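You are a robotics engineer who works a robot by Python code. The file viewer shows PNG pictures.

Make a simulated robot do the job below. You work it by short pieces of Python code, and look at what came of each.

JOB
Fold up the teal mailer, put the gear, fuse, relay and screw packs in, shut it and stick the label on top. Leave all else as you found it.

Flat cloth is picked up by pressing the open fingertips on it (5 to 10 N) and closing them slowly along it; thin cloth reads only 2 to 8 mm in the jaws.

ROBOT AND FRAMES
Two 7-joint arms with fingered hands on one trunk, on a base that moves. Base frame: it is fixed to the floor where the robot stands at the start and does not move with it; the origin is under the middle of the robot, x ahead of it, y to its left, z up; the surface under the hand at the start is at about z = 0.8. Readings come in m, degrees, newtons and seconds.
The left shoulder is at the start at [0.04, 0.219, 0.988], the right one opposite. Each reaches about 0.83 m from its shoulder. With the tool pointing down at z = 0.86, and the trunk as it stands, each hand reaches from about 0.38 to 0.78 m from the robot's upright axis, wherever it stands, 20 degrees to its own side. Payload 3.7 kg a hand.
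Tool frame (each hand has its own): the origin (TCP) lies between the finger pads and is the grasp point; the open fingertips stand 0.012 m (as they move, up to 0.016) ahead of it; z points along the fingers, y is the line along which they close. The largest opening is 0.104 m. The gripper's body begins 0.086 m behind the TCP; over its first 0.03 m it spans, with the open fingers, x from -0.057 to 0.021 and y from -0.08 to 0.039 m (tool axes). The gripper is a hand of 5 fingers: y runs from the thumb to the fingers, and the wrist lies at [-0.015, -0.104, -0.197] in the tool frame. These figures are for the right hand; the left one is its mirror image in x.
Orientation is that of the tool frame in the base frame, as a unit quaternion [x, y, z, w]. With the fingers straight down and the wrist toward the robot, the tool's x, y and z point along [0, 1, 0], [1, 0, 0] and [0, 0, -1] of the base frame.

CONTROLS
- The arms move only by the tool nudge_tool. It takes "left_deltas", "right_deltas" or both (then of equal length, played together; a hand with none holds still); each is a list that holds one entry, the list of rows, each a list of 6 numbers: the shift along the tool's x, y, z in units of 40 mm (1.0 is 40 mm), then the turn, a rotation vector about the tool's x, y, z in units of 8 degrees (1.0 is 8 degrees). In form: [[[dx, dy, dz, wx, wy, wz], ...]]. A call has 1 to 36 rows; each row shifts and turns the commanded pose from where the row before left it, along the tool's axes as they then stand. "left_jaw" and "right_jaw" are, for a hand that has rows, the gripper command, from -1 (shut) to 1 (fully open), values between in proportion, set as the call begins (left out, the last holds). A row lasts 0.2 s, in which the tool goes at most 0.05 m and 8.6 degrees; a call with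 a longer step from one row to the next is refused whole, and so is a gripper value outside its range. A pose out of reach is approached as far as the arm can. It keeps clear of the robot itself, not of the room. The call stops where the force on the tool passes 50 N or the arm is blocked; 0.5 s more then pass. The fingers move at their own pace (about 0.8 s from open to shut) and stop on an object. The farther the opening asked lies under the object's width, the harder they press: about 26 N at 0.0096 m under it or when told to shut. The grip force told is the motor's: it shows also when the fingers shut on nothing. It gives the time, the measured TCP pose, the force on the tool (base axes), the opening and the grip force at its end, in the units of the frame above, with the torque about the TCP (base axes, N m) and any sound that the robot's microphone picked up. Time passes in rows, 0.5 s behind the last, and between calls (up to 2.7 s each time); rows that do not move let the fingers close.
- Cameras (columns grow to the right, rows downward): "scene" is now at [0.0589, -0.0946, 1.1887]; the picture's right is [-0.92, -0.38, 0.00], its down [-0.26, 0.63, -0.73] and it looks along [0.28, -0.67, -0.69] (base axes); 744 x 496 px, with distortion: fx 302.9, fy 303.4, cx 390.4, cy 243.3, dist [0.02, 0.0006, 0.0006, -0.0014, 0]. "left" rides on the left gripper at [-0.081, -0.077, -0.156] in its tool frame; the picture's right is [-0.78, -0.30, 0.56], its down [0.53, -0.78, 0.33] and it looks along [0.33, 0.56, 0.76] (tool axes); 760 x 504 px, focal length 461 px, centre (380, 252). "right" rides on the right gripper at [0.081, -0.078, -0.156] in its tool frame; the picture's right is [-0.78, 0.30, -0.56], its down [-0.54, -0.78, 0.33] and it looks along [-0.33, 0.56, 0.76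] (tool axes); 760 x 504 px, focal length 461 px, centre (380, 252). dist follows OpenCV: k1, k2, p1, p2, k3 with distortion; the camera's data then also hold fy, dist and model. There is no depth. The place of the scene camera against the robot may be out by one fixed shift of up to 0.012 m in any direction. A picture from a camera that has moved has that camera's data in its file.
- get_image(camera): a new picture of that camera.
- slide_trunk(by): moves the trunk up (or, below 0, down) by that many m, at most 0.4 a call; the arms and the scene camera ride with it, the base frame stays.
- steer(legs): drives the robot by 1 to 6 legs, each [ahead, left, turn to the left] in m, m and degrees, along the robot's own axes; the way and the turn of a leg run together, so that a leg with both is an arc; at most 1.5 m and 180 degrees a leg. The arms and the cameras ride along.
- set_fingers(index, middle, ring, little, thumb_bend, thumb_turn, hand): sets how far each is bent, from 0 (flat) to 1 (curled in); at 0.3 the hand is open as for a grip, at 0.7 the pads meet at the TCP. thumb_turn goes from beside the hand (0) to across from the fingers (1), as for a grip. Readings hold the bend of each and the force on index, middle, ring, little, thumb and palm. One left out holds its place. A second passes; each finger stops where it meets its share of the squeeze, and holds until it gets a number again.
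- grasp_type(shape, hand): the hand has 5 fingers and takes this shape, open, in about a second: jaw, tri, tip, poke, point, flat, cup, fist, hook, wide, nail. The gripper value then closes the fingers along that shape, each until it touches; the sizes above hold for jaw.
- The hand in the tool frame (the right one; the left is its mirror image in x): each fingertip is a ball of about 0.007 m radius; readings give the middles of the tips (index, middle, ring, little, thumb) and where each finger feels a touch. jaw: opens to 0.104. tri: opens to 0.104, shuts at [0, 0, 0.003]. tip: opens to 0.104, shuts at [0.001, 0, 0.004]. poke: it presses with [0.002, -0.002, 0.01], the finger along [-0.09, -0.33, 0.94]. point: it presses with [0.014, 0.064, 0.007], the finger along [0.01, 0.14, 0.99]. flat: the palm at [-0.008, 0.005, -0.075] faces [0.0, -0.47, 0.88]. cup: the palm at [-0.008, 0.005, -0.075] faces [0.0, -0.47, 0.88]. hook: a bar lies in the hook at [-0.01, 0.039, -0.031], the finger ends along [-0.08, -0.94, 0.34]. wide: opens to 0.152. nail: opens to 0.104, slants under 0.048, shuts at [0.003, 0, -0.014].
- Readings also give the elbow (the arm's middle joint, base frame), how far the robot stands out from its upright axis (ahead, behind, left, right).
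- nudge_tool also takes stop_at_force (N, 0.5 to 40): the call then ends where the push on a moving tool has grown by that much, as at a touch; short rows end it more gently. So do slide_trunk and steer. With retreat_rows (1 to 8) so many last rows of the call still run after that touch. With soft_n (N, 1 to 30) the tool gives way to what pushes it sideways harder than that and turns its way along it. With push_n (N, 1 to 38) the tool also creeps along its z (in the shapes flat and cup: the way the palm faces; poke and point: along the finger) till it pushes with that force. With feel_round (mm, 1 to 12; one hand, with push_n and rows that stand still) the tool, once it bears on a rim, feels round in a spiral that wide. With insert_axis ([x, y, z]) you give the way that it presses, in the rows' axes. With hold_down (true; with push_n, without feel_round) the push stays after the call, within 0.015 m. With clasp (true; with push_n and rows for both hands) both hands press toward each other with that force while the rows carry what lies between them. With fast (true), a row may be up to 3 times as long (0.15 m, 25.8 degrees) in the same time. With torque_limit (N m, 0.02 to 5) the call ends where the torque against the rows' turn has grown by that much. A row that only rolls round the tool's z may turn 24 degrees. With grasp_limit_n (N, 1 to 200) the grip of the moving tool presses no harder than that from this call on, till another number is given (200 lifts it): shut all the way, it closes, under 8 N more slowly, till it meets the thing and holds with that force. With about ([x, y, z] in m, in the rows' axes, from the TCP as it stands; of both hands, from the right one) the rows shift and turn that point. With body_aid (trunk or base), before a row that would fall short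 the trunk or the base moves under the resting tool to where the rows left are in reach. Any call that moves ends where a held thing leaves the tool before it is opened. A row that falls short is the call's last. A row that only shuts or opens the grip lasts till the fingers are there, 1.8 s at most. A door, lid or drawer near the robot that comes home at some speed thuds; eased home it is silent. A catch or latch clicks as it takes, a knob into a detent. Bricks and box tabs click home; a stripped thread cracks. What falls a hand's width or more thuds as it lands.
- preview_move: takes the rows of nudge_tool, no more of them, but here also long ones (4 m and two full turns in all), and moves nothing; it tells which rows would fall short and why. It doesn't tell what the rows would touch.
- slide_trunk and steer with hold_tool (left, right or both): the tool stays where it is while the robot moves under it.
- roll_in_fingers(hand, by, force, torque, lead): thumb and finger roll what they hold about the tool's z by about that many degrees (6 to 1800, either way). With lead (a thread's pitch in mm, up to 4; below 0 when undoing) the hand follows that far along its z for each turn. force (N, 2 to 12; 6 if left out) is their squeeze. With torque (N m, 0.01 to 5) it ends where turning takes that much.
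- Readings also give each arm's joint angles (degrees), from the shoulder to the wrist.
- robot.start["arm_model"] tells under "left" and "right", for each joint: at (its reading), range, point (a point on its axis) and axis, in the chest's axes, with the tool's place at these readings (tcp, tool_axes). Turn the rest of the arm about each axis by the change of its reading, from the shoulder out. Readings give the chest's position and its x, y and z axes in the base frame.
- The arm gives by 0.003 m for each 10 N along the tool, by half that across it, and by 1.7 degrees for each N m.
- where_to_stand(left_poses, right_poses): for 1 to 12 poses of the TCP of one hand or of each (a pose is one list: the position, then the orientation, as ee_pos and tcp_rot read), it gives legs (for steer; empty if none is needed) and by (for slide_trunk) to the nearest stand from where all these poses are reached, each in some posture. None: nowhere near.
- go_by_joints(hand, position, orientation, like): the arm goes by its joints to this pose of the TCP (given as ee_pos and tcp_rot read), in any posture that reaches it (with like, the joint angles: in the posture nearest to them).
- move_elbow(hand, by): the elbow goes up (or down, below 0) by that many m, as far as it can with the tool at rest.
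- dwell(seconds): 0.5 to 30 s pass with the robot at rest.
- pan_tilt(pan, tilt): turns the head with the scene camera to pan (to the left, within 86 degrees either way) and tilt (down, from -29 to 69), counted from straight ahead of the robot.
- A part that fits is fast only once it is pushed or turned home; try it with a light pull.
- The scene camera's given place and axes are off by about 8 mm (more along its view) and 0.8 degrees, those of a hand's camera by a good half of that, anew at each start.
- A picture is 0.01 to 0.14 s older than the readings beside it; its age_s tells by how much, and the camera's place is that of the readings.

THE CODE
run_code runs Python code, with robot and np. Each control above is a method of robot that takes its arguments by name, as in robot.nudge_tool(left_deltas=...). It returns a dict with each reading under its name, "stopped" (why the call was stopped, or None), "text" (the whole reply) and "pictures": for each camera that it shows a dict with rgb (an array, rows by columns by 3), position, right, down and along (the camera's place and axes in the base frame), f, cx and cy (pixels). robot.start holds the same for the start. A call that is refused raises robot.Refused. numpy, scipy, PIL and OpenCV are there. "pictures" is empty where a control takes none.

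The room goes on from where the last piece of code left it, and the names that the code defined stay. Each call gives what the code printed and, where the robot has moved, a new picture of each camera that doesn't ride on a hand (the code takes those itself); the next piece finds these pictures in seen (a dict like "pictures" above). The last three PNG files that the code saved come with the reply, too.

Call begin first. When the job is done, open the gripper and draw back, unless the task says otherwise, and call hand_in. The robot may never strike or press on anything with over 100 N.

Request:
begin()

```text
The code runs in /workdir/runs/start0.
time_s: 0.0
left_ee_pos: [0.488, -0.0525, 1.0219]
left_tcp_rot: [0.707, 0.707, 0.001, -0.001]
left_wrist_force: [-0.7, -0.2, 0.9]
left_moment: [-0.01, -0.01, 0.02]
left_width: 0.1034
left_finger_force: 0.0
left_shape: jaw
left_bend: [0.3, 0.3, 0.3, 0.3, 0.3, 0.97]
left_finger forces: [0.0, 0.0, 0.0, 0.0, 0.1, 0.0]
left_fingertips: [[-0.0058, 0.0575, 0.0026], [0.0111, 0.0595, 0.0039], [0.0279, 0.0599, -0.0001], [0.0427, 0.0576, -0.0192], [0.0001, -0.0582, 0.0017]]
left_joint angles: [99.6, 0.4, -56.2, 82.4, 54.8, -115.2, 65.5]
left_elbow: [0.3503, 0.203, 1.0502]
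right_ee_pos: [0.3996, -0.4482, 0.9691]
right_tcp_rot: [0.707, 0.707, 0.0, -0.001]
right_wrist_force: [-0.3, 0.7, 0.4]
right_moment: [0.0, 0.0, 0.0]
right_width: 0.1033
right_finger_force: 0.0
right_shape: jaw
right_bend: [0.3, 0.3, 0.3, 0.3, 0.3, 0.97]
right_finger forces: [0.0, 0.0, 0.0, 0.0, 0.0, 0.1]
right_fingertips: [[0.0061, 0.0576, 0.0034], [-0.0115, 0.0589, 0.0039], [-0.0281, 0.0584, -0.0002], [-0.0427, 0.057, -0.0189], [-0.0002, -0.0594, 0.0022]]
right_joint angles: [47.1, 79.9, -3.7, 107.3, 82.3, -99.1, 17.9]
right_elbow: [0.0967, -0.5307, 0.9653]
trunk travel left (down, up): [-0.225, 0.246]
robot x, y, heading: [-0.0006, -0.0013, 0.1]
stands out: [0.565, 0.428, 0.281, 0.599]
chest position: [0.0005, -0.0028, 0.9877]
chest axes: [[1.0, 0.0, -0.001], [0.0, 1.0, 0.0024], [0.001, -0.0024, 1.0]]
head pan, tilt: [-67.7, 43.1]
at 0 s; pictures: scene
```

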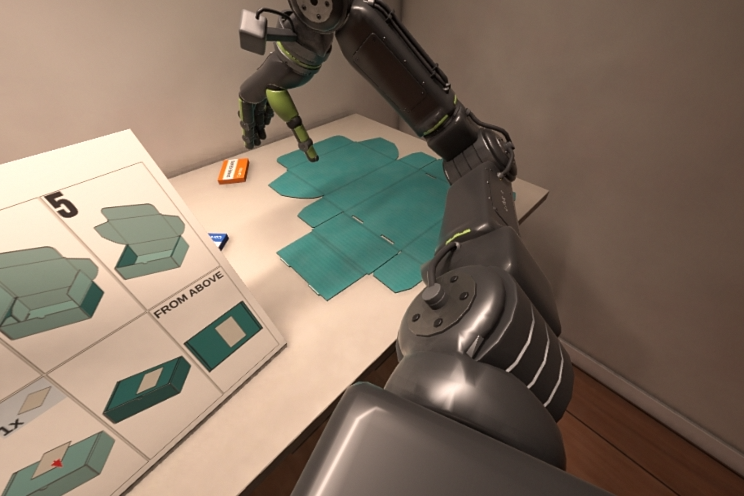

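```python
import numpy as np, cv2
from PIL import Image
print(robot.start.keys())
print(robot.start['arm_model'])
def save(p,name,scale=1):
    im=Image.fromarray(p['rgb'])
    if scale!=1: im=im.resize((int(im.width*scale),int(im.height*scale)),Image.LANCZOS)
    im.save(name)
r=robot.get_image(camera='left'); save(r['pictures']['left'],'l.png'); print({k:v for k,v in r['pictures']['left'].items() if k!='rgb'})
r=robot.get_image(camera='right'); save(r['pictures']['right'],'r.png')
print({k:v for k,v in robot.start['pictures']['scene'].items() if k!='rgb'})
r=robot.pan_tilt(pan=-20,tilt=35)
print(r['text'])
```

```text
dict_keys(['stopped', 'text', 'time_s', 'left_ee_pos', 'left_tcp_rot', 'left_wrist_force', 'left_moment', 'left_width', 'left_finger_force', 'left_shape', 'left_bend', 'left_finger forces', 'left_fingertips', 'left_joint angles', 'left_elbow', 'right_ee_pos', 'right_tcp_rot', 'right_wrist_force', 'right_moment', 'right_width', 'right_finger_force', 'right_shape', 'right_bend', 'right_finger forces', 'right_fingertips', 'right_joint angles', 'right_elbow', 'trunk travel left (down, up)', 'robot x, y, heading', 'stands out', 'chest position', 'chest axes', 'head pan, tilt', 'pictures', 'arm_model'])
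{'left': {'at': [99.57, 0.36, -56.16, 82.36, 54.82, -115.2, 65.47], 'range': [[-66.0, 170.0], [-23.0, 147.0], [-147.0, 147.0], [2.0, 144.0], [-164.0, 164.0], [-115.0, 115.0], [-172.0, 172.0]], 'point': [[0.039, 0.153, 0.0003], [0.039, 0.2215, 0.0001], [0.1328, 0.2221, 0.016], [0.35, 0.207, 0.0642], [0.3739, 0.1325, 0.1194], [0.3826, -0.031, 0.2327], [0.4157, -0.0312, 0.1888]], 'axis': [[0.0, -1.0, 0.0024], [-0.1672, 0.0024, 0.9859], [-0.9859, -0.0067, -0.1672], [0.1424, -0.5588, -0.817], [-0.0439, 0.821, -0.5692], [-0.7262, -0.4175, -0.5462], [-0.6021, 0.0028, 0.7984]], 'slides': [False, False, False, False, False, False, False], 'tcp': [0.4871, -0.0467, 0.0355], 'tool_axes': [[-0.0004, 1.0, -0.0038], [1.0, 0.0004, 0.0004], [0.0004, -0.0038, -1.0]]}, 'right': {'at': [47.11, 79.86, -3.73, 107.32, 82.26, -99.13, 17.86], 'range': [[-66.0, 170.0], [-23.0, 147.0], [-147.0, 147.0], [2.0, 144.0], [-164.0, 164.0], [-115.0, 115.0], [-172.0, 172.0]], 'point': [[0.039, -0.1483, 0.001], [0.039, -0.2168, 0.0011], [0.0513, -0.3105, -0.01], [0.0945, -0.5288, -0.0223], [0.1626, -0.5189, 0.0444], [0.2928, -0.4581, 0.1821], [0.3259, -0.4582, 0.1382]], 'axis': [[0.0, -1.0, 0.0024], [-0.6799, -0.0018, -0.7333], [0.1291, -0.9847, -0.1174], [-0.6761, -0.174, 0.716], [0.6541, 0.3057, 0.6919], [0.2451, -0.951, 0.1884], [0.6027, -0.0027, -0.798]], 'slides': [False, False, False, False, False, False, False], 'tcp': [0.3974, -0.4438, -0.0151], 'tool_axes': [[-0.0004, 1.0, -0.0037], [1.0, 0.0004, 0.0011], [0.0011, -0.0037, -1.0]]}}
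{'position': array([ 0.4121, -0.1326,  1.1783]), 'right': array([-0.2978, -0.776 , -0.556 ]), 'down': array([-0.7773,  0.5353, -0.3306]), 'along': array([ 0.5542,  0.3338, -0.7625]), 'f': 461.0, 'cx': 380.0, 'cy': 252.0, 'age_s': 0.048}
{'position': array([ 0.0589, -0.0946,  1.1887]), 'right': array([-0.9249, -0.3801,  0.    ]), 'down': array([-0.2605,  0.6339, -0.7283]), 'along': array([ 0.2768, -0.6736, -0.6853]), 'f': 302.9, 'cx': 390.4, 'cy': 243.3, 'fy': 303.4, 'dist': array([ 0.02  ,  0.0006,  0.0006, -0.0014,  0.    ]), 'model': 'radial', 'age_s': 0.028}
time_s: 1.6
left_ee_pos: [0.488, -0.0521, 1.0218]
left_tcp_rot: [0.707, 0.707, 0.0, -0.002]
left_wrist_force: [-1.0, -0.5, -0.2]
left_moment: [0.01, -0.01, -0.03]
left_width: 0.1034
left_finger_force: 0.1
left_shape: jaw
left_bend: [0.3, 0.3, 0.3, 0.3, 0.3, 0.97]
left_finger forces: [0.0, 0.0, 0.0, 0.0, 0.0, 0.0]
left_fingertips: [[-0.0058, 0.0575, 0.0026], [0.0111, 0.0595, 0.0039], [0.0279, 0.0599, -0.0001], [0.0427, 0.0576, -0.0192], [0.0001, -0.0582, 0.0017]]
left_joint angles: [99.6, 0.4, -56.2, 82.3, 54.8, -115.3, 65.4]
left_elbow: [0.3503, 0.203, 1.0502]
right_ee_pos: [0.3999, -0.4484, 0.9694]
right_tcp_rot: [0.707, 0.707, 0.0, -0.001]
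right_wrist_force: [0.6, 0.3, 0.1]
right_moment: [0.01, 0.0, 0.02]
right_width: 0.1033
right_finger_force: 0.1
right_shape: jaw
right_bend: [0.3, 0.3, 0.3, 0.3, 0.3, 0.97]
right_finger forces: [0.0, 0.0, 0.1, 0.0, 0.1, 0.0]
right_fingertips: [[0.0061, 0.0576, 0.0034], [-0.0115, 0.0589, 0.0039], [-0.0281, 0.0584, -0.0002], [-0.0427, 0.057, -0.0189], [-0.0002, -0.0594, 0.0022]]
right_joint angles: [47.6, 79.7, -4.0, 107.1, 82.2, -99.4, 17.8]
right_elbow: [0.0962, -0.5297, 0.9642]
trunk travel left (down, up): [-0.225, 0.246]
robot x, y, heading: [-0.0006, -0.0013, 0.1]
stands out: [0.565, 0.428, 0.281, 0.599]
chest position: [0.0005, -0.0027, 0.9877]
chest axes: [[1.0, 0.0, -0.001], [0.0, 1.0, 0.0024], [0.001, -0.0024, 1.0]]
head pan, tilt: [-20.0, 34.9]
at 2 s; pictures: scene, l.png, r.png
```

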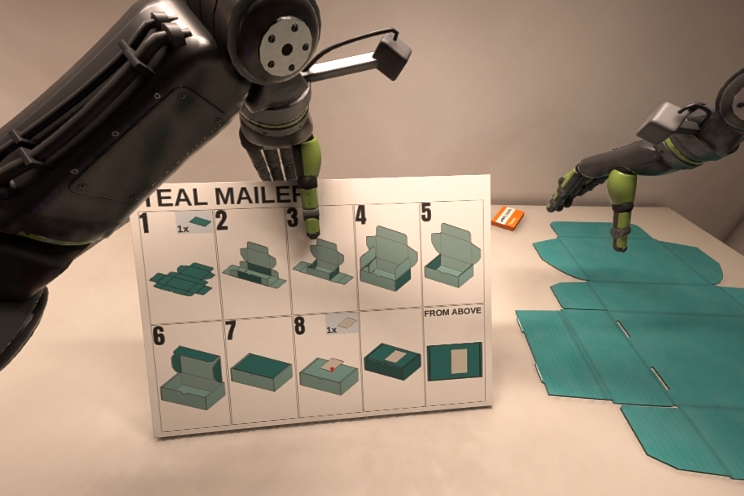

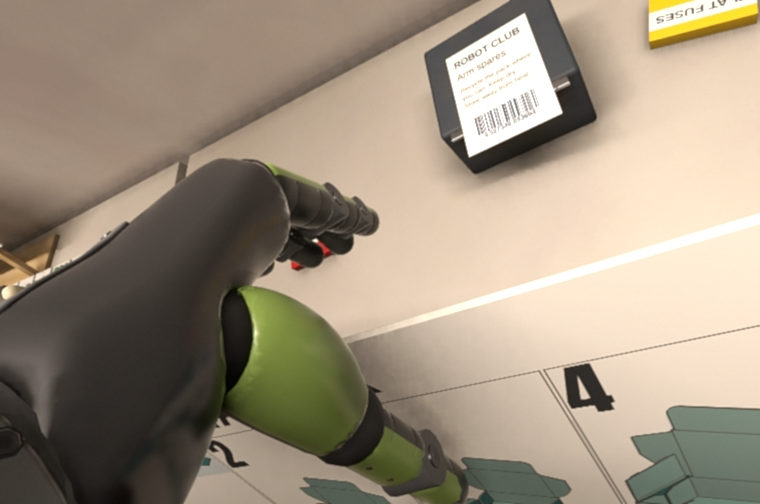

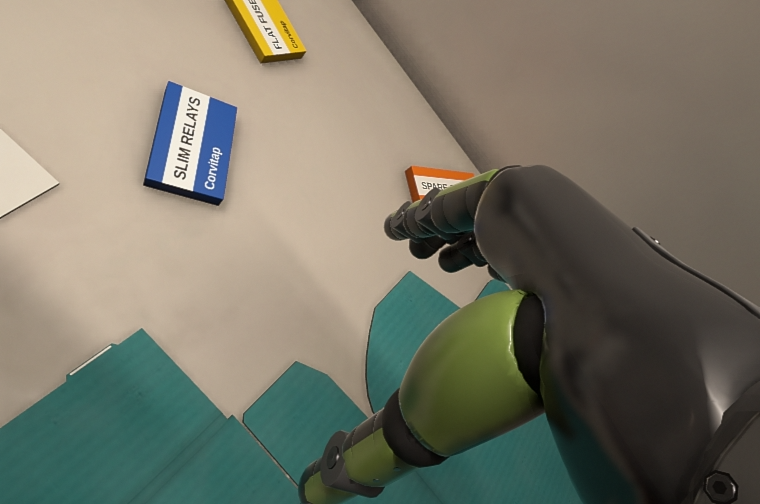

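```python
p=seen['scene']
Image.fromarray(p['rgb'][170:440,130:510]).resize((1520,1080),Image.LANCZOS).save('a.png')
r=robot.slide_trunk(by=0.2)
print(r['text'])
r=robot.pan_tilt(pan=-35,tilt=48)
```

```text
time_s: 4.7
left_ee_pos: [0.4895, -0.0527, 1.2201]
left_tcp_rot: [0.707, 0.707, 0.001, -0.001]
left_wrist_force: [-0.1, 0.5, 0.1]
left_moment: [0.0, 0.0, 0.0]
left_width: 0.1034
left_finger_force: 0.1
left_shape: jaw
left_bend: [0.3, 0.3, 0.3, 0.3, 0.3, 0.97]
left_finger forces: [0.0, 0.0, 0.1, 0.0, 0.0, 0.0]
left_fingertips: [[-0.0058, 0.0575, 0.0026], [0.0111, 0.0595, 0.0039], [0.0279, 0.0599, -0.0001], [0.0427, 0.0576, -0.0192], [0.0001, -0.0582, 0.0017]]
left_joint angles: [99.5, 0.2, -55.8, 82.5, 54.6, -115.6, 65.4]
left_elbow: [0.3498, 0.2061, 1.2525]
right_ee_pos: [0.3996, -0.449, 1.1678]
right_tcp_rot: [0.707, 0.707, 0.0, -0.001]
right_wrist_force: [-0.9, -1.0, -0.3]
right_moment: [0.04, -0.01, -0.02]
right_width: 0.1033
right_finger_force: 0.0
right_shape: jaw
right_bend: [0.3, 0.3, 0.3, 0.3, 0.3, 0.97]
right_finger forces: [0.0, 0.1, 0.1, 0.0, 0.0, 0.0]
right_fingertips: [[0.0061, 0.0576, 0.0034], [-0.0115, 0.0589, 0.0039], [-0.0281, 0.0584, -0.0002], [-0.0427, 0.057, -0.0189], [-0.0002, -0.0594, 0.0022]]
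right_joint angles: [47.2, 79.5, -3.2, 107.4, 82.2, -99.8, 17.9]
right_elbow: [0.0978, -0.5295, 1.1623]
trunk travel left (down, up): [-0.425, 0.046]
robot x, y, heading: [-0.0006, -0.0013, 0.1]
stands out: [0.565, 0.327, 0.281, 0.6]
chest position: [0.0025, -0.0029, 1.1875]
chest axes: [[1.0, 0.0, -0.0019], [0.0, 1.0, 0.0025], [0.0019, -0.0025, 1.0]]
head pan, tilt: [-20.0, 34.9]
at 6 s; pictures: scene, a.png
```

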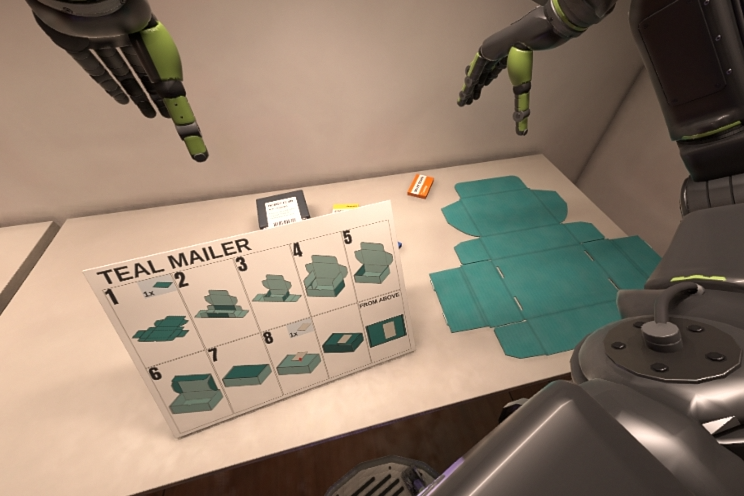

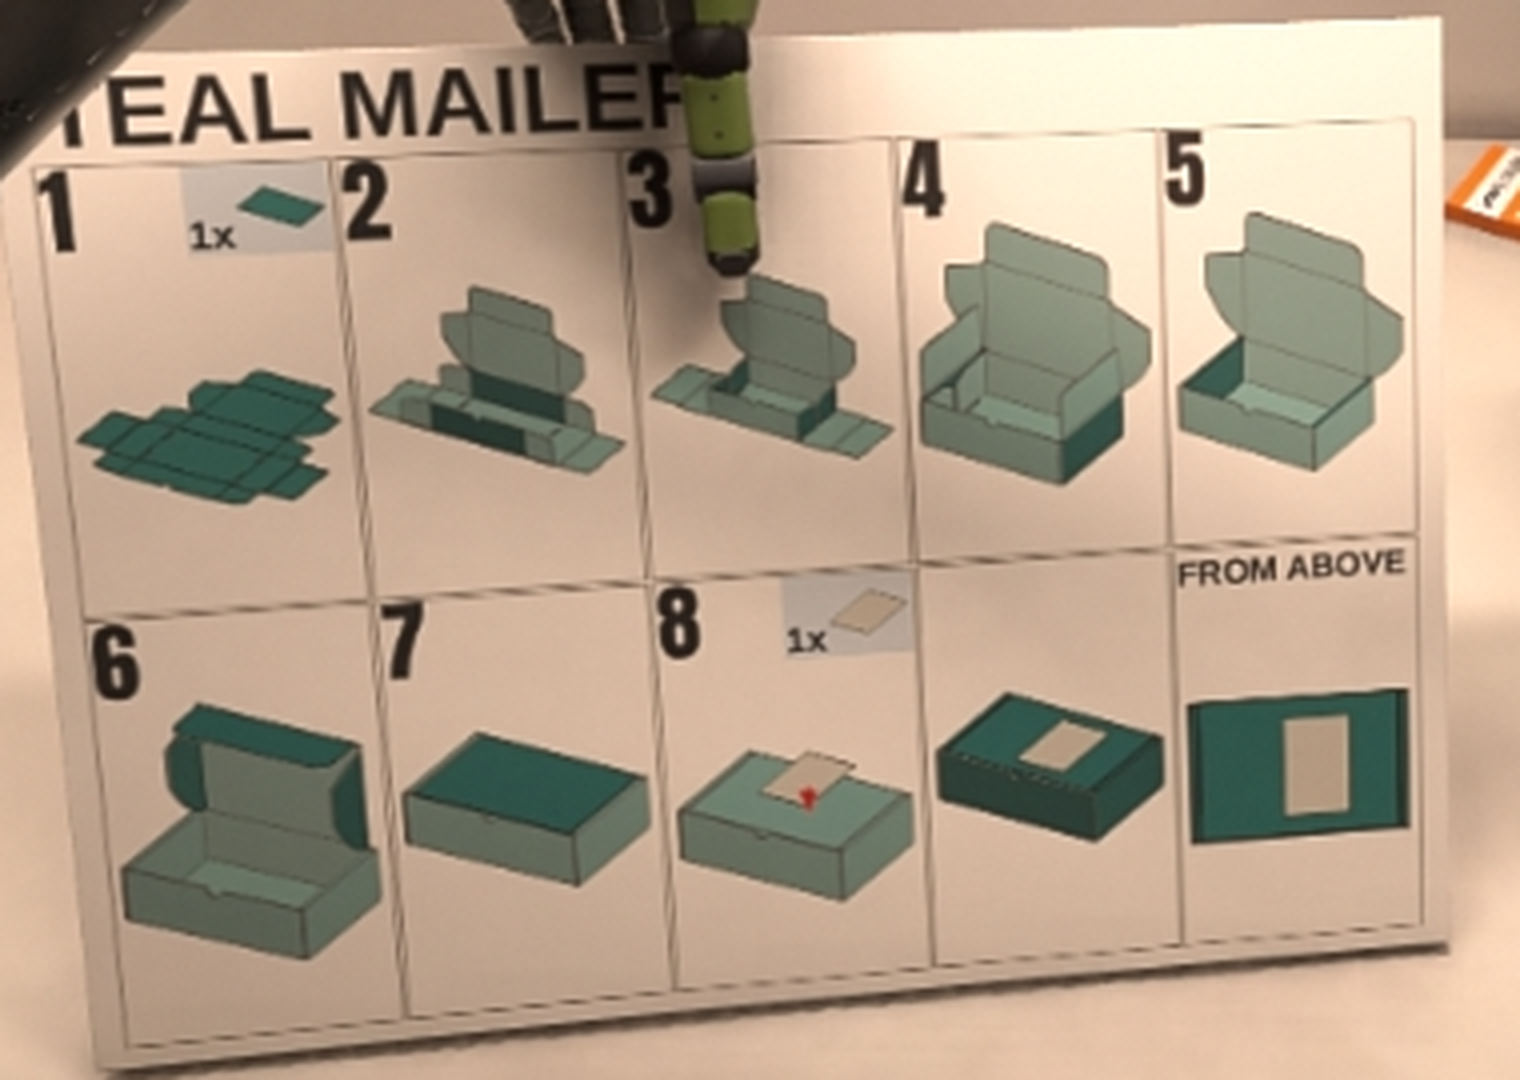

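```python
from scipy.spatial.transform import Rotation as Rot
np.set_printoptions(precision=4,suppress=True)
def ray(p,u,v):
    fy=p.get('fy',p['f'])
    if 'dist' in p and p['dist'] is not None:
        K=np.array([[p['f'],0,p['cx']],[0,fy,p['cy']],[0,0,1.]])
        x,y=cv2.undistortPoints(np.array([[[u,v]]],float),K,np.array(p['dist'],float))[0,0]
    else:
        x,y=(u-p['cx'])/p['f'],(v-p['cy'])/fy
    d=np.array(p['along'])+x*np.array(p['right'])+y*np.array(p['down'])
    return np.array(p['position']),d/np.linalg.norm(d)
def onz(p,u,v,z=0.8):
    o,d=ray(p,u,v); return o+d*(z-o[2])/d[2]
def proj(p,X):
    X=np.atleast_2d(np.array(X,float))-p['position']
    c=np.stack([X@p['right'],X@p['down'],X@p['along']],1)
    x,y=c[:,0]/c[:,2],c[:,1]/c[:,2]
    if 'dist' in p and p['dist'] is not None:
        k1,k2,p1,p2,k3=p['dist']; r2=x*x+y*y; q=1+k1*r2+k2*r2**2+k3*r2**3
        x,y=x*q+2*p1*x*y+p2*(r2+2*x*x), y*q+p1*(r2+2*y*y)+2*p2*x*y
    return np.stack([p['f']*x+p['cx'],p.get('fy',p['f'])*y+p['cy']],1)
def tri(*obs):
    A=np.zeros((3,3));b=np.zeros(3);rs=[]
    for p,u,v in obs:
        o,d=ray(p,u,v);M=np.eye(3)-np.outer(d,d);A+=M;b+=M@o;rs.append((o,M))
    X=np.linalg.solve(A,b)
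    return X,[float(np.linalg.norm(M@(X-o))) for o,M in rs]
def img(c): return robot.get_image(camera=c)['pictures'][c]
P={}
P['s1']=seen['scene']
ims=[]
for pan,tilt in [(-80,35),(30,35),(80,35),(0,65)]:
    r=robot.pan_tilt(pan=pan,tilt=tilt)
    p=img('scene'); P[f's_{pan}']=p; ims.append(p['rgb'])
Image.fromarray(np.vstack([np.hstack(ims[:2]),np.hstack(ims[2:])])).save('a.png')
P['l1']=img('left');P['r1']=img('right')
save(P['l1'],'l.png',1.5);save(P['r1'],'r.png',1.5)
p=P['s1']
for uv in [(542,154),(68,218),(429,273),(449,332),(507,358),(516,176),(457,184),(660,256),(639,235),(177,437),(413,350),(240,445),(560,375)]:
    print(uv,onz(p,*uv))
```

```text
(542, 154) [ 0.5656 -1.0243  0.8   ]
(68, 218) [1.103  0.3074 0.8   ]
(429, 273) [ 0.397  -0.3756  0.8   ]
(449, 332) [ 0.2598 -0.3139  0.8   ]
(507, 358) [ 0.1574 -0.3691  0.8   ]
(516, 176) [ 0.5328 -0.8495  0.8   ]
(457, 184) [ 0.6107 -0.6668  0.8   ]
(660, 256) [ 0.1142 -0.8719  0.8   ]
(639, 235) [ 0.1789 -0.9027  0.8   ]
(177, 437) [0.3799 0.1673 0.8   ]
(413, 350) [ 0.2723 -0.2311  0.8   ]
(240, 445) [0.31   0.0887 0.8   ]
(560, 375) [ 0.0814 -0.4246  0.8   ]
at 13 s; pictures: scene, a.png, l.png, r.png
```

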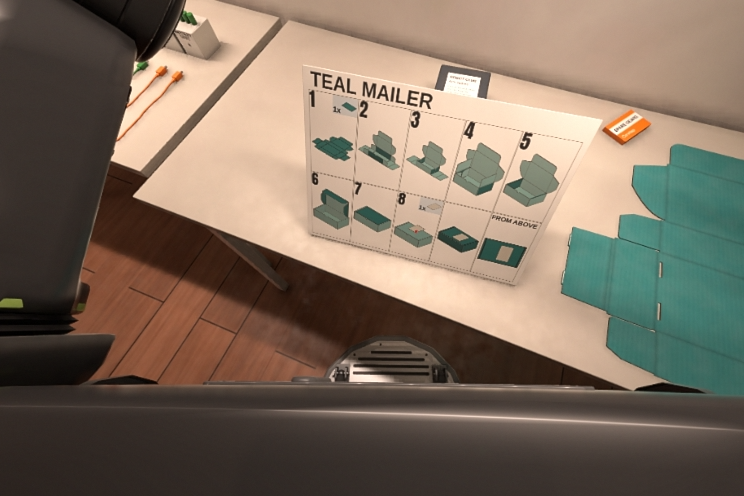

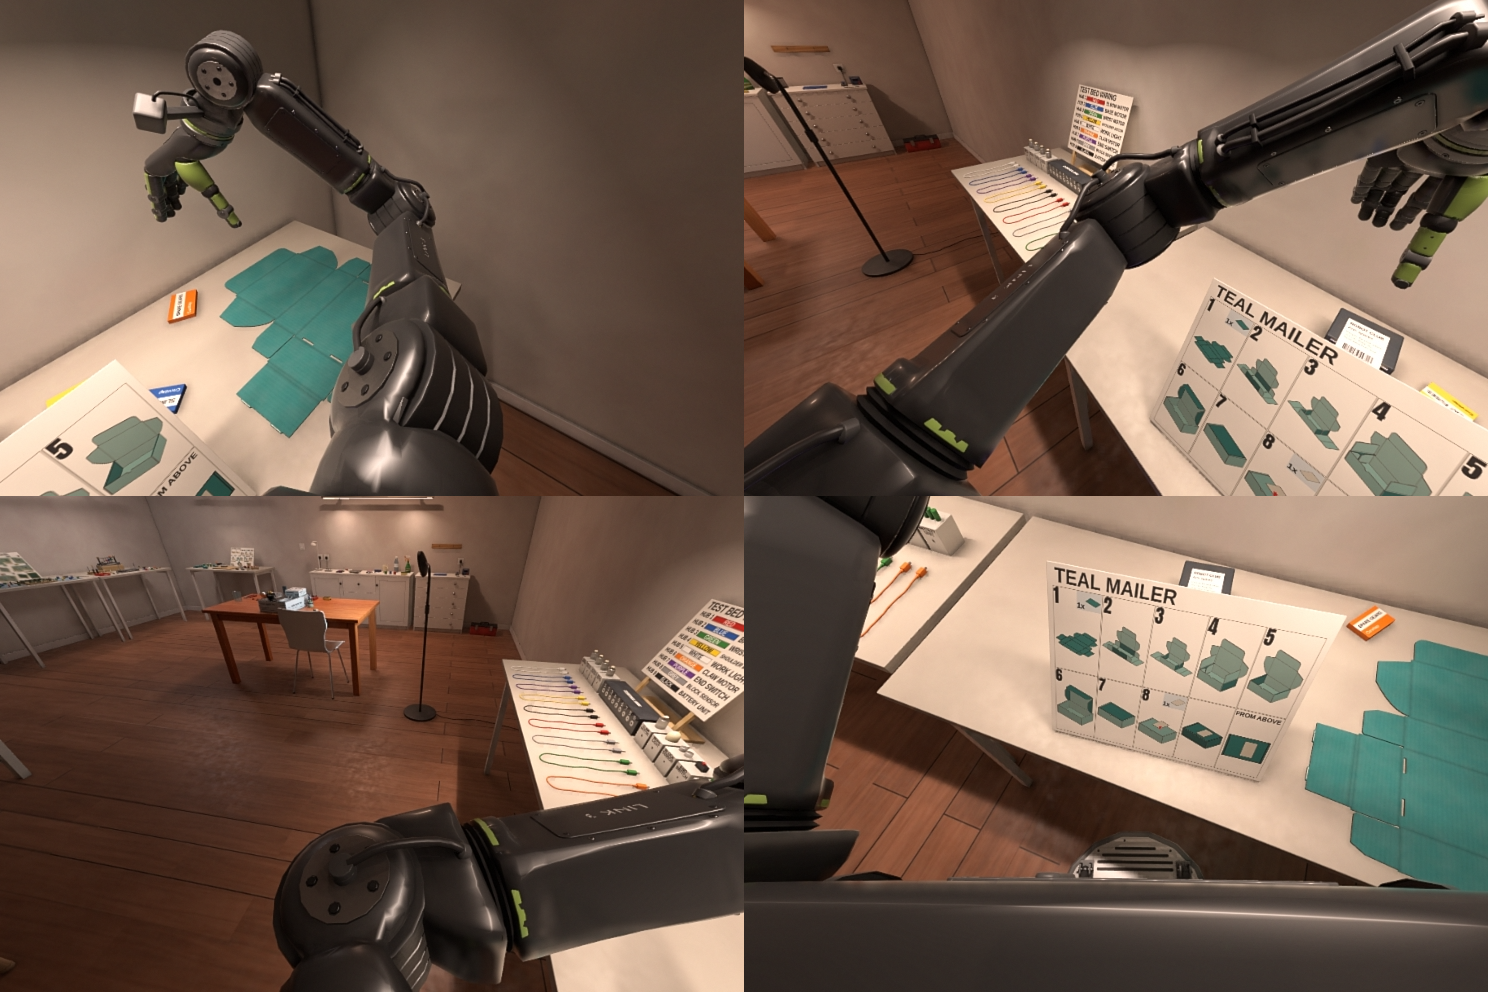

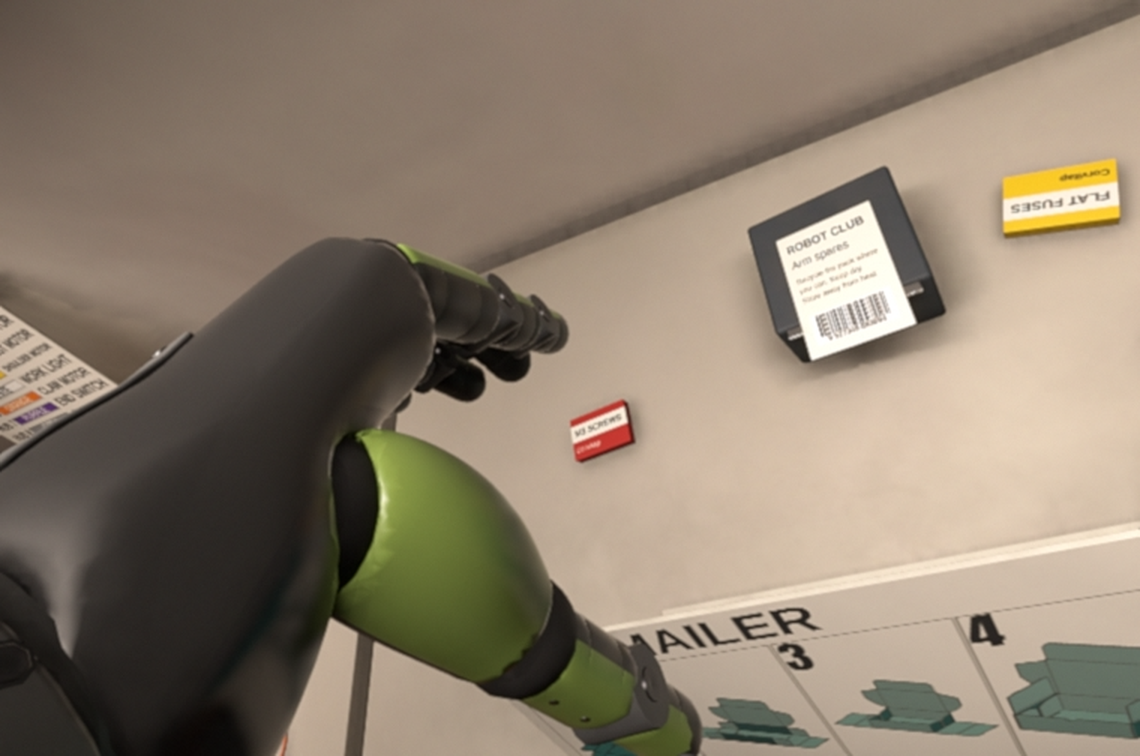

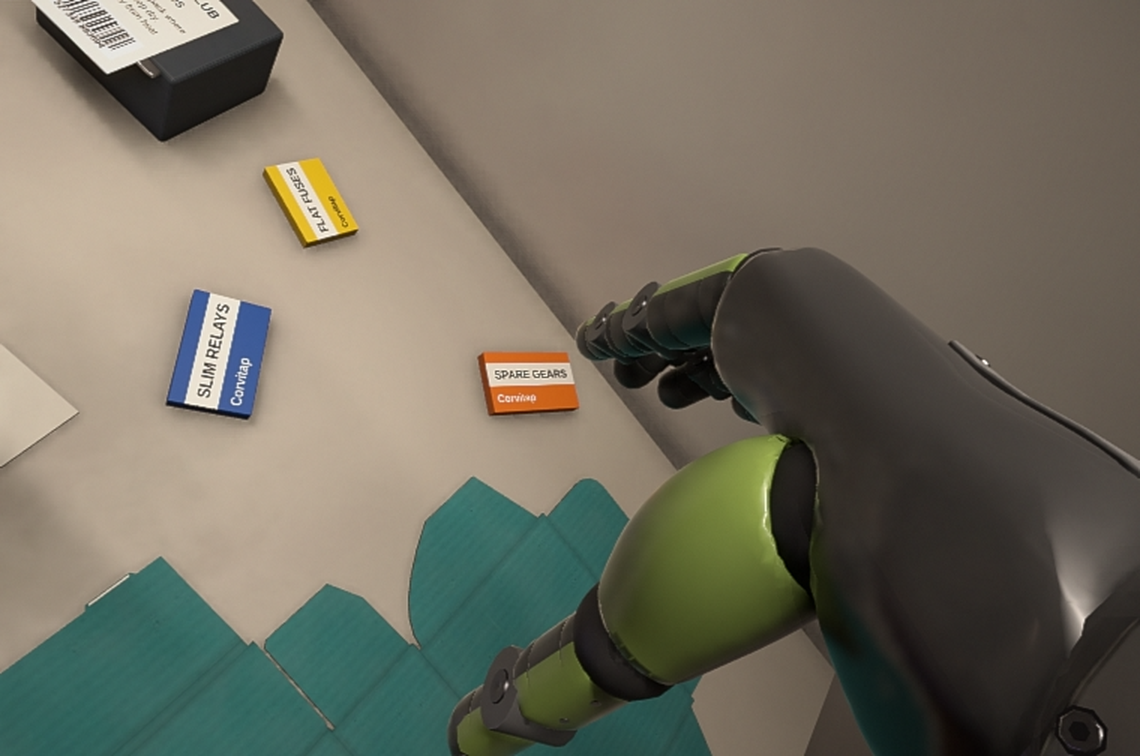

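```python
p=P['s_0']
a=onz(p,133,197);b=onz(p,625,388);print(a,b,np.degrees(np.arctan2(*(a-b)[[1,0]]))-90)
c=onz(p,288,20);d=onz(p,743,135);print(c,d,np.degrees(np.arctan2(*(c-d)[[1,0]]))-90)
p=P['s_-80']
e=onz(p,497,390,0);f=onz(p,670,495,0);print(e,f,np.degrees(np.arctan2(*(e-f)[[1,0]])))
th=np.radians(-22.3)
RT=Rot.from_euler('z',th).as_matrix()
for x in (a,b,c,d,e,f,onz(p,292,220),onz(p,461,286)): print(RT.T@x)
def ortho(p,x0,x1,y0,y1,z=0.8,res=0.001):
    # table frame; image up = +X, left=+Y
    xs=np.arange(x1,x0,-res);ys=np.arange(y1,y0,-res)
    X,Y=np.meshgrid(xs,ys,indexing='ij')
    W=np.stack([X.ravel(),Y.ravel(),np.full(X.size,z)],1)@RT.T
    uv=proj(p,W).astype(np.float32)
    front=((W-p['position'])@p['along'])>0.02
    uv[~front]=-10
    return cv2.remap(p['rgb'],uv[:,0].reshape(X.shape),uv[:,1].reshape(X.shape),cv2.INTER_CUBIC)
def grid(im,x0,x1,y0,y1,res=0.001,step=0.05):
    im=im.copy()
    for x in np.arange(np.ceil(x0/step)*step,x1,step):
        v=int(round((x1-x)/res)); cv2.line(im,(0,v),(12,v),(255,255,0),1); cv2.putText(im,f'{x:.2f}',(14,v+4),0,0.4,(255,255,0),1)
        for y in np.arange(np.ceil(y0/step)*step,y1,step):
            u=int(round((y1-y)/res)); cv2.drawMarker(im,(u,v),(255,0,0),cv2.MARKER_CROSS,5,1)
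    for y in np.arange(np.ceil(y0/step)*step,y1,step):
        u=int(round((y1-y)/res)); cv2.putText(im,f'{y:.2f}',(u-18,12),0,0.35,(255,255,0),1)
    return im
B=(0.15,1.0,-0.85,0.6)
Image.fromarray(grid(ortho(P['s1'],*B),*B)).save('a.png')
```

```text
[0.4602 0.5493 0.8   ] [ 0.0911 -0.3853  0.8   ] -21.547114805882984
[1.0926 0.3074 0.8   ] [ 0.6309 -0.8287  0.8   ] -22.11713540259302
[-0.3249 -0.9683  0.    ] [-0.8984 -0.6814  0.    ] -26.570249065650753
[0.2173 0.6829 0.8   ]
[ 0.2305 -0.3219  0.8   ]
[0.8943 0.699  0.8   ]
[ 0.8982 -0.5273  0.8   ]
[ 0.0668 -1.0191  0.    ]
[-0.5727 -0.9714  0.    ]
[ 0.9383 -0.7367  0.8   ]
[ 0.2494 -0.7367  0.8   ]
at 13 s; pictures: a.png
```

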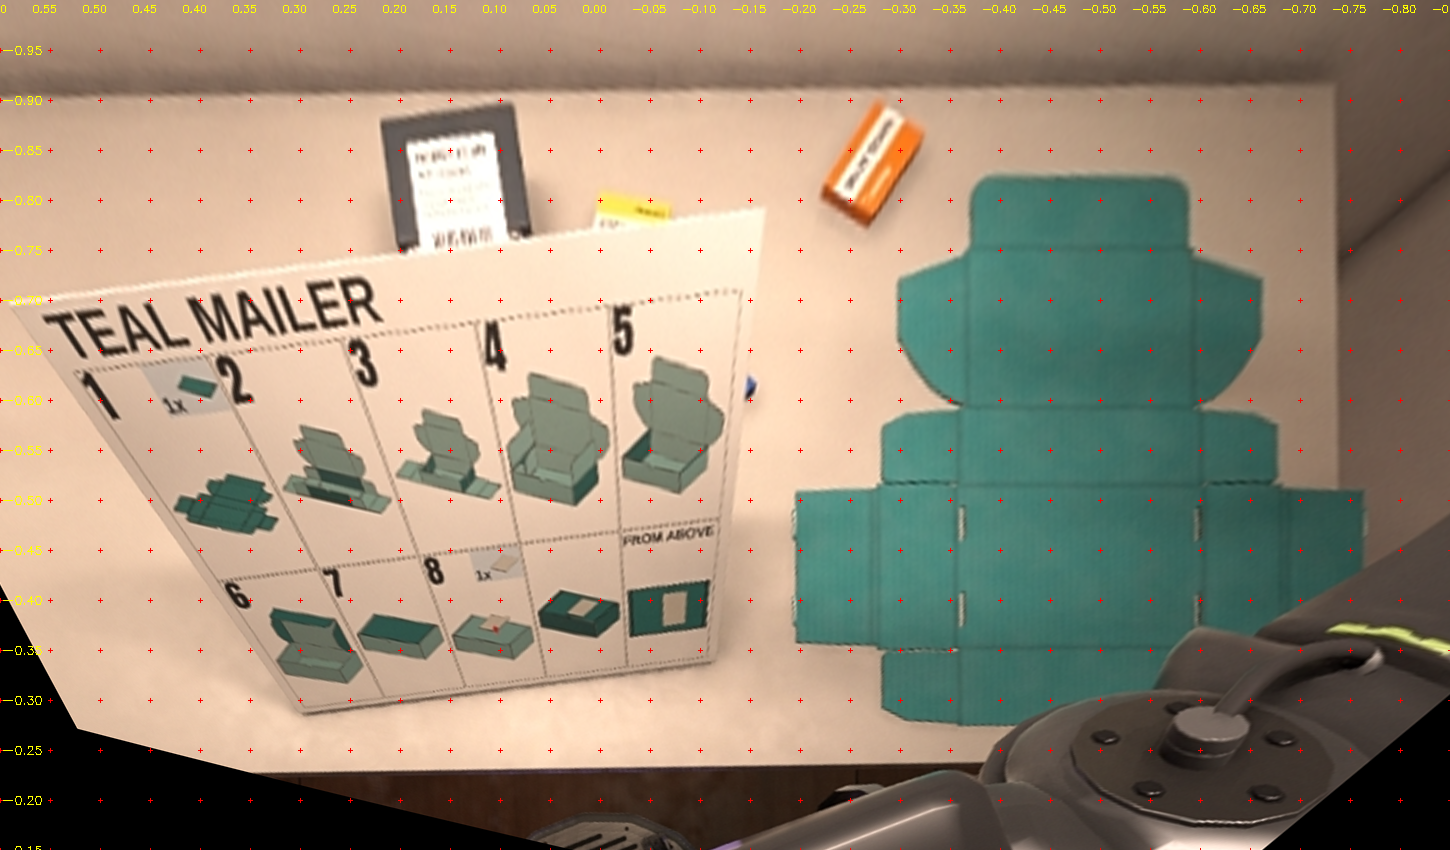

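```python
import datetime; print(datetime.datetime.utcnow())
S={}
def upd(r):
    S.update({k:v for k,v in r.items() if k not in('pictures',)}); return r
def img(c):
    r=robot.get_image(camera=c); upd(r); return r['pictures'][c]
def T(v): return RT.T@np.array(v,float)
def W(v): return RT@np.array(v,float)
R0=np.array([[0,1,0],[1,0,0],[0,0,-1.]]).T
def ori(yaw=0,pitch=0,roll=0):
    # table frame. pitch>0: fingers tilt toward tool +y (forward); roll>0: about forward axis (fingers tilt to left)
    return Rot.from_euler('z',yaw,degrees=True).as_matrix()@Rot.from_euler('x',roll,degrees=True).as_matrix()@Rot.from_euler('y',-pitch,degrees=True).as_matrix()@R0
def pose(h):
    return T(S[h+'_ee_pos']), RT.T@Rot.from_quat(S[h+'_tcp_rot']).as_matrix()
def mkrows(p0,Rr0,wps,step=0.04,ang=7.5):
    rows=[];p,R=np.array(p0),Rr0
    for wp in wps:
        p1=np.array(wp[0],float);R1=wp[1] if wp[1] is not None else R
        rv=Rot.from_matrix(R.T@R1).as_rotvec()
        n=wp[2] if len(wp)>2 else max(1,int(np.ceil(max(np.linalg.norm(p1-p)/step,np.degrees(np.linalg.norm(rv))/ang)-1e-9)))
        pa,Ra=p.copy(),R.copy()
        for i in range(1,n+1):
            pn=pa+(p1-pa)*i/n;Rn=Ra@Rot.from_rotvec(rv*i/n).as_matrix()
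            rows.append(list(R.T@(pn-p)/0.04)+list(np.degrees(Rot.from_matrix(R.T@Rn).as_rotvec())/8))
            p,R=pn,Rn
    return [[float(x) for x in r] for r in rows]
def st(h):
    p,R=pose(h)
    print(f"{h[0].upper()} p{p} z{np.round(R[:,2],2)} y{np.round(R[:,1],2)} F{np.round(T(S[h+'_wrist_force']),1)} w{S[h+'_width']} ff{S[h+'_finger forces']} el{np.round(T(S[h+'_elbow']),2)} q{S[h+'_joint angles']}")
def extra(r):
    keys=('time_s','left_','right_','trunk travel','robot x','stands out','chest ','head pan')
    t=[l for l in r['text'].split('\n') if not l.startswith(keys) and l.strip()]
    if t or r.get('stopped'): print('   >>',r.get('stopped'),t)
upd(robot.get_image(camera='left'))
st('left');st('right')
print(tri((P['s1'],389,201),(P['s_0'],602,119),(P['r1'],52,275),(robot.start['pictures']['scene'],130,129)))
X,_=tri((P['s1'],389,201),(P['s_0'],602,119),(P['r1'],52,275),(robot.start['pictures']['scene'],130,129));print(T(X))
p,R=pose('right')
rows=mkrows(p,R,[(T([0.42,-0.22,1.17]),RT.T@ori(15,15))])
r=robot.preview_move(right_deltas=[rows]);print(r)
```

```text
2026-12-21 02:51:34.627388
Traceback (most recent call last):
  File "code5", line 36, in <module>
    st('left');st('right')
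    ~~^^^^^^^^
  File "code5", line 29, in st
    p,R=pose(h)
        ~~~~^^^
  File "code5", line 15, in pose
    return T(S[h+'_ee_pos']), RT.T@Rot.from_quat(S[h+'_tcp_rot']).as_matrix()
             ~^^^^^^^^^^^^^
KeyError: 'left_ee_pos'
at 13 s; pictures: none, as the robot has not moved
```

```python
def img(c): return robot.get_image(camera=c)['pictures'][c]
upd(robot.dwell(seconds=0.5))
st('left');st('right')
X,e=tri((P['s1'],389,201),(P['s_0'],602,119),(P['r1'],52,275),(robot.start['pictures']['scene'],130,129));print(T(X),e)
X,e=tri((P['s1'],83,269),(P['s_0'],303,65));print(T(X),e)
p,R=pose('right')
rows=mkrows(p,R,[(T([0.42,-0.22,1.17]),RT.T@ori(15,15))])
r=robot.preview_move(right_deltas=[rows]);print(r)
```

```text
L p[0.473  0.1372 1.2206] z[-0.  0. -1.] y[ 0.93  0.38 -0.  ] F[-0.4 -0.8 -0.1] w0.1034 ff[0.0, 0.0, 0.0, 0.1, 0.1, 0.1] el[0.25 0.32 1.25] q[99.6, 0.2, -55.8, 82.4, 54.6, -115.6, 65.4]
R p[ 0.54   -0.2638  1.1681] z[-0.  0. -1.] y[ 0.93  0.38 -0.  ] F[ 0.  -0.3  0.2] w0.1033 ff[0.1, 0.0, 0.1, 0.0, 0.0, 0.0] el[ 0.29 -0.45  1.16] q[47.4, 79.5, -3.3, 107.3, 82.1, -99.9, 17.9]
[ 0.4976 -0.1129  1.0471] [0.014158581749667587, 0.00535002327951629, 0.03466483387634827, 0.01682462505730801]
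[0.4383 0.3192 1.0565] [0.002671111105839996, 0.0026711111058401594]
{'stopped': None, 'text': 'every row is in reach\nright fingertips at the last pose, as now bent (base frame): [[0.472, -0.198, 1.185], [0.478, -0.214, 1.184], [0.481, -0.231, 1.188], [0.479, -0.247, 1.206], [0.365, -0.233, 1.155]]', 'every row is in reach': '', 'right fingertips at the last pose, as now bent (base frame)': [[0.472, -0.198, 1.185], [0.478, -0.214, 1.184], [0.481, -0.231, 1.188], [0.479, -0.247, 1.206], [0.365, -0.233, 1.155]], 'pictures': {}}
at 14 s; pictures: scene
```

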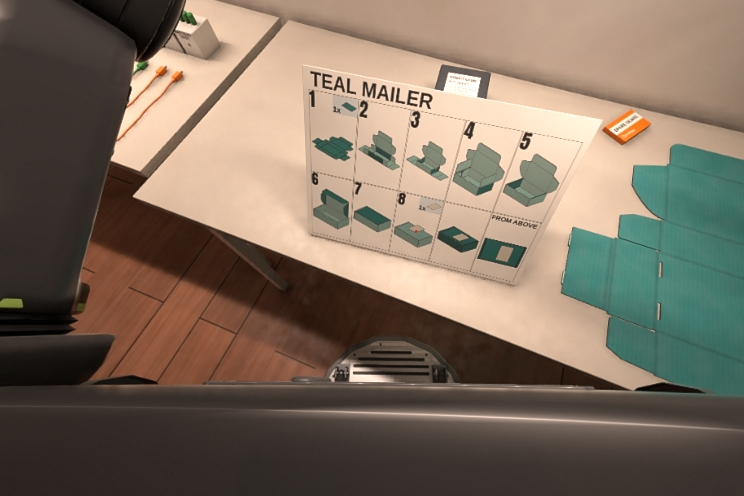

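```python
def go(left=None,right=None,step=0.04,ang=7.5,quiet=False,check=True,**kw):
    """waypoint lists [(p,R[,n])] in table frame"""
    rows={}
    for h,w in (('left',left),('right',right)):
        if w is None: continue
        if isinstance(w,tuple): w=[w]
        p,R=pose(h); rows[h]=mkrows(p,R,w,step,ang)
    n=max(len(v) for v in rows.values())
    for h in rows: rows[h]+= [[0.]*6]*(n-len(rows[h]))
    r=None
    for i in range(0,n,36):
        a={h+'_deltas':[v[i:i+36]] for h,v in rows.items()}
        if check:
            pv=robot.preview_move(**a)
            if 'every row is in reach' not in pv['text']:
                print('PREVIEW:',pv['text']); raise Exception('unreachable')
        r=upd(robot.nudge_tool(**a,**kw)); extra(r)
        if r['stopped']: break
    if not quiet:
        for h in rows: st(h)
    return r
go(right=(T([0.45,-0.22,1.18]),RT.T@ori(20,20)),left=(T([0.45,0.22,1.18]),RT.T@ori(-20,20)))
print(S['stands out'])
r=upd(robot.steer(legs=[[-0.08,0.03,-22.4]]));extra(r)
print(S['robot x, y, heading'],T(list(S['robot x, y, heading'][:2])+[0]))
r=upd(robot.pan_tilt(pan=-60,tilt=50))
```

```text
>> None ["left joints allow a turn about the tool's z of: [200.0, -130.0]", "right joints allow a turn about the tool's z of: [130.0, -200.0]"]
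L p[0.3307 0.3741 1.179 ] z[ 0.34  0.01 -0.94] y[0.94 0.04 0.34] F[-0.1  0.1  0.5] w0.1036 ff[0.0, 0.0, 0.0, 0.1, 0.0, 0.0] el[-0.05  0.53  1.19] q[87.5, 71.1, -54.4, 128.8, 74.8, -71.2, 40.1]
R p[ 0.4949 -0.0315  1.1831] z[ 0.26  0.22 -0.94] y[0.7  0.63 0.34] F[-0.  -0.2  0. ] w0.1039 ff[0.0, 0.0, 0.0, 0.0, 0.0, 0.0] el[ 0.38 -0.35  1.12] q[63.1, 53.8, -20.2, 128.8, 67.2, -93.1, 33.9]
[0.52, 0.326, 0.587, 0.55]
[-0.0684, 0.044, -22.3] [-0.08    0.0148  0.    ]
at 20 s; pictures: scene
```

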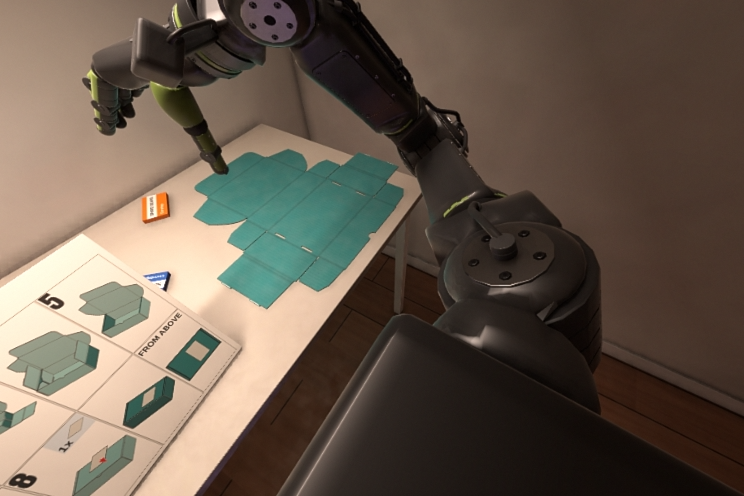

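```python
p=seen['scene'];P['s2']=p
for uv in [(606,355),(743,413),(385,253),(432,274)]: print(T(onz(p,*uv,0)))
print(T(onz(p,399,315,0)))
for uv in [(261,124),(420,196),(180,490),(240,348)]: print(T(onz(p,*uv,0.8)))
Image.fromarray(p['rgb'][200:460,340:744]).resize((1212,780),Image.LANCZOS).save('a.png')
```

```text
[-0.6059 -0.9868 -0.    ]
[-1.0879 -1.0115  0.    ]
[ 0.5528 -0.9855  0.    ]
[ 0.256  -0.9896  0.    ]
[ 0.2939 -0.6862  0.    ]
[ 0.923 -0.739  0.8  ]
[ 0.2425 -0.6793  0.8   ]
[0.2571 0.0746 0.8   ]
[ 0.3452 -0.1136  0.8   ]
at 20 s; pictures: a.png
```

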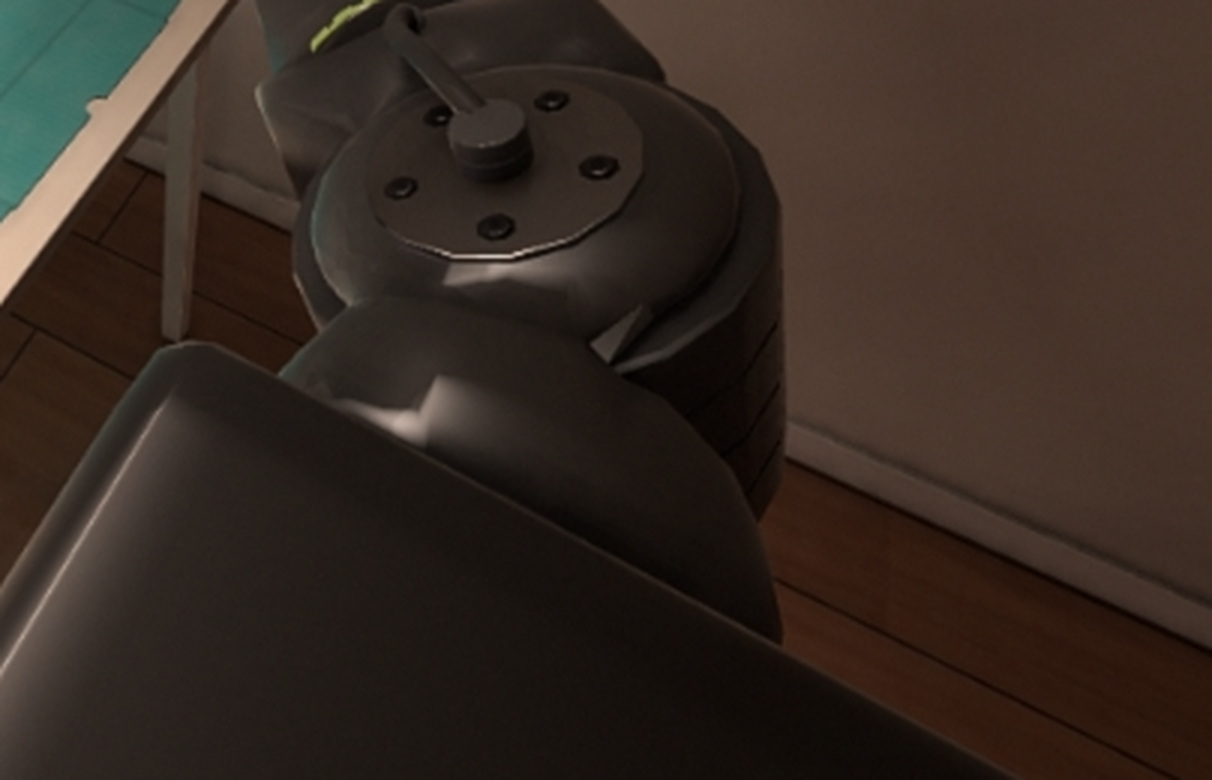

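```python
r=upd(robot.steer(legs=[[0,-0.39,0]]));extra(r)
def base():
    b=S['robot x, y, heading'];print('base',T([b[0],b[1],0])[:2],b[2]+22.3,'chest z',S['chest position'][2],S['stands out'])
base()
r=upd(robot.pan_tilt(pan=-8,tilt=50))
st('left');st('right')
P['l2']=img('left');P['r2']=img('right')
save(P['l2'],'l.png',1.5);save(P['r2'],'r.png',1.5)
```

```text
base [-0.0782 -0.3749] 0.6000000000000014 chest z 1.1884 [0.52, 0.326, 0.589, 0.548]
L p[ 0.3647 -0.1479  1.1787] z[ 0.32 -0.11 -0.94] y[ 0.89 -0.31  0.34] F[ 0.3  0.6 -0.6] w0.1036 ff[0.0, 0.0, 0.1, 0.1, 0.1, 0.2] el[0.07 0.14 1.2 ] q[87.7, 71.0, -54.4, 128.8, 74.9, -71.4, 40.1]
R p[ 0.3692 -0.5864  1.182 ] z[ 0.32  0.11 -0.94] y[0.88 0.33 0.34] F[ 0.1 -0.3 -0.2] w0.1039 ff[0.0, 0.1, 0.0, 0.0, 0.0, 0.1] el[ 0.15 -0.84  1.12] q[63.2, 53.8, -20.2, 128.7, 67.3, -93.1, 33.8]
at 24 s; pictures: scene, l.png, r.png
```

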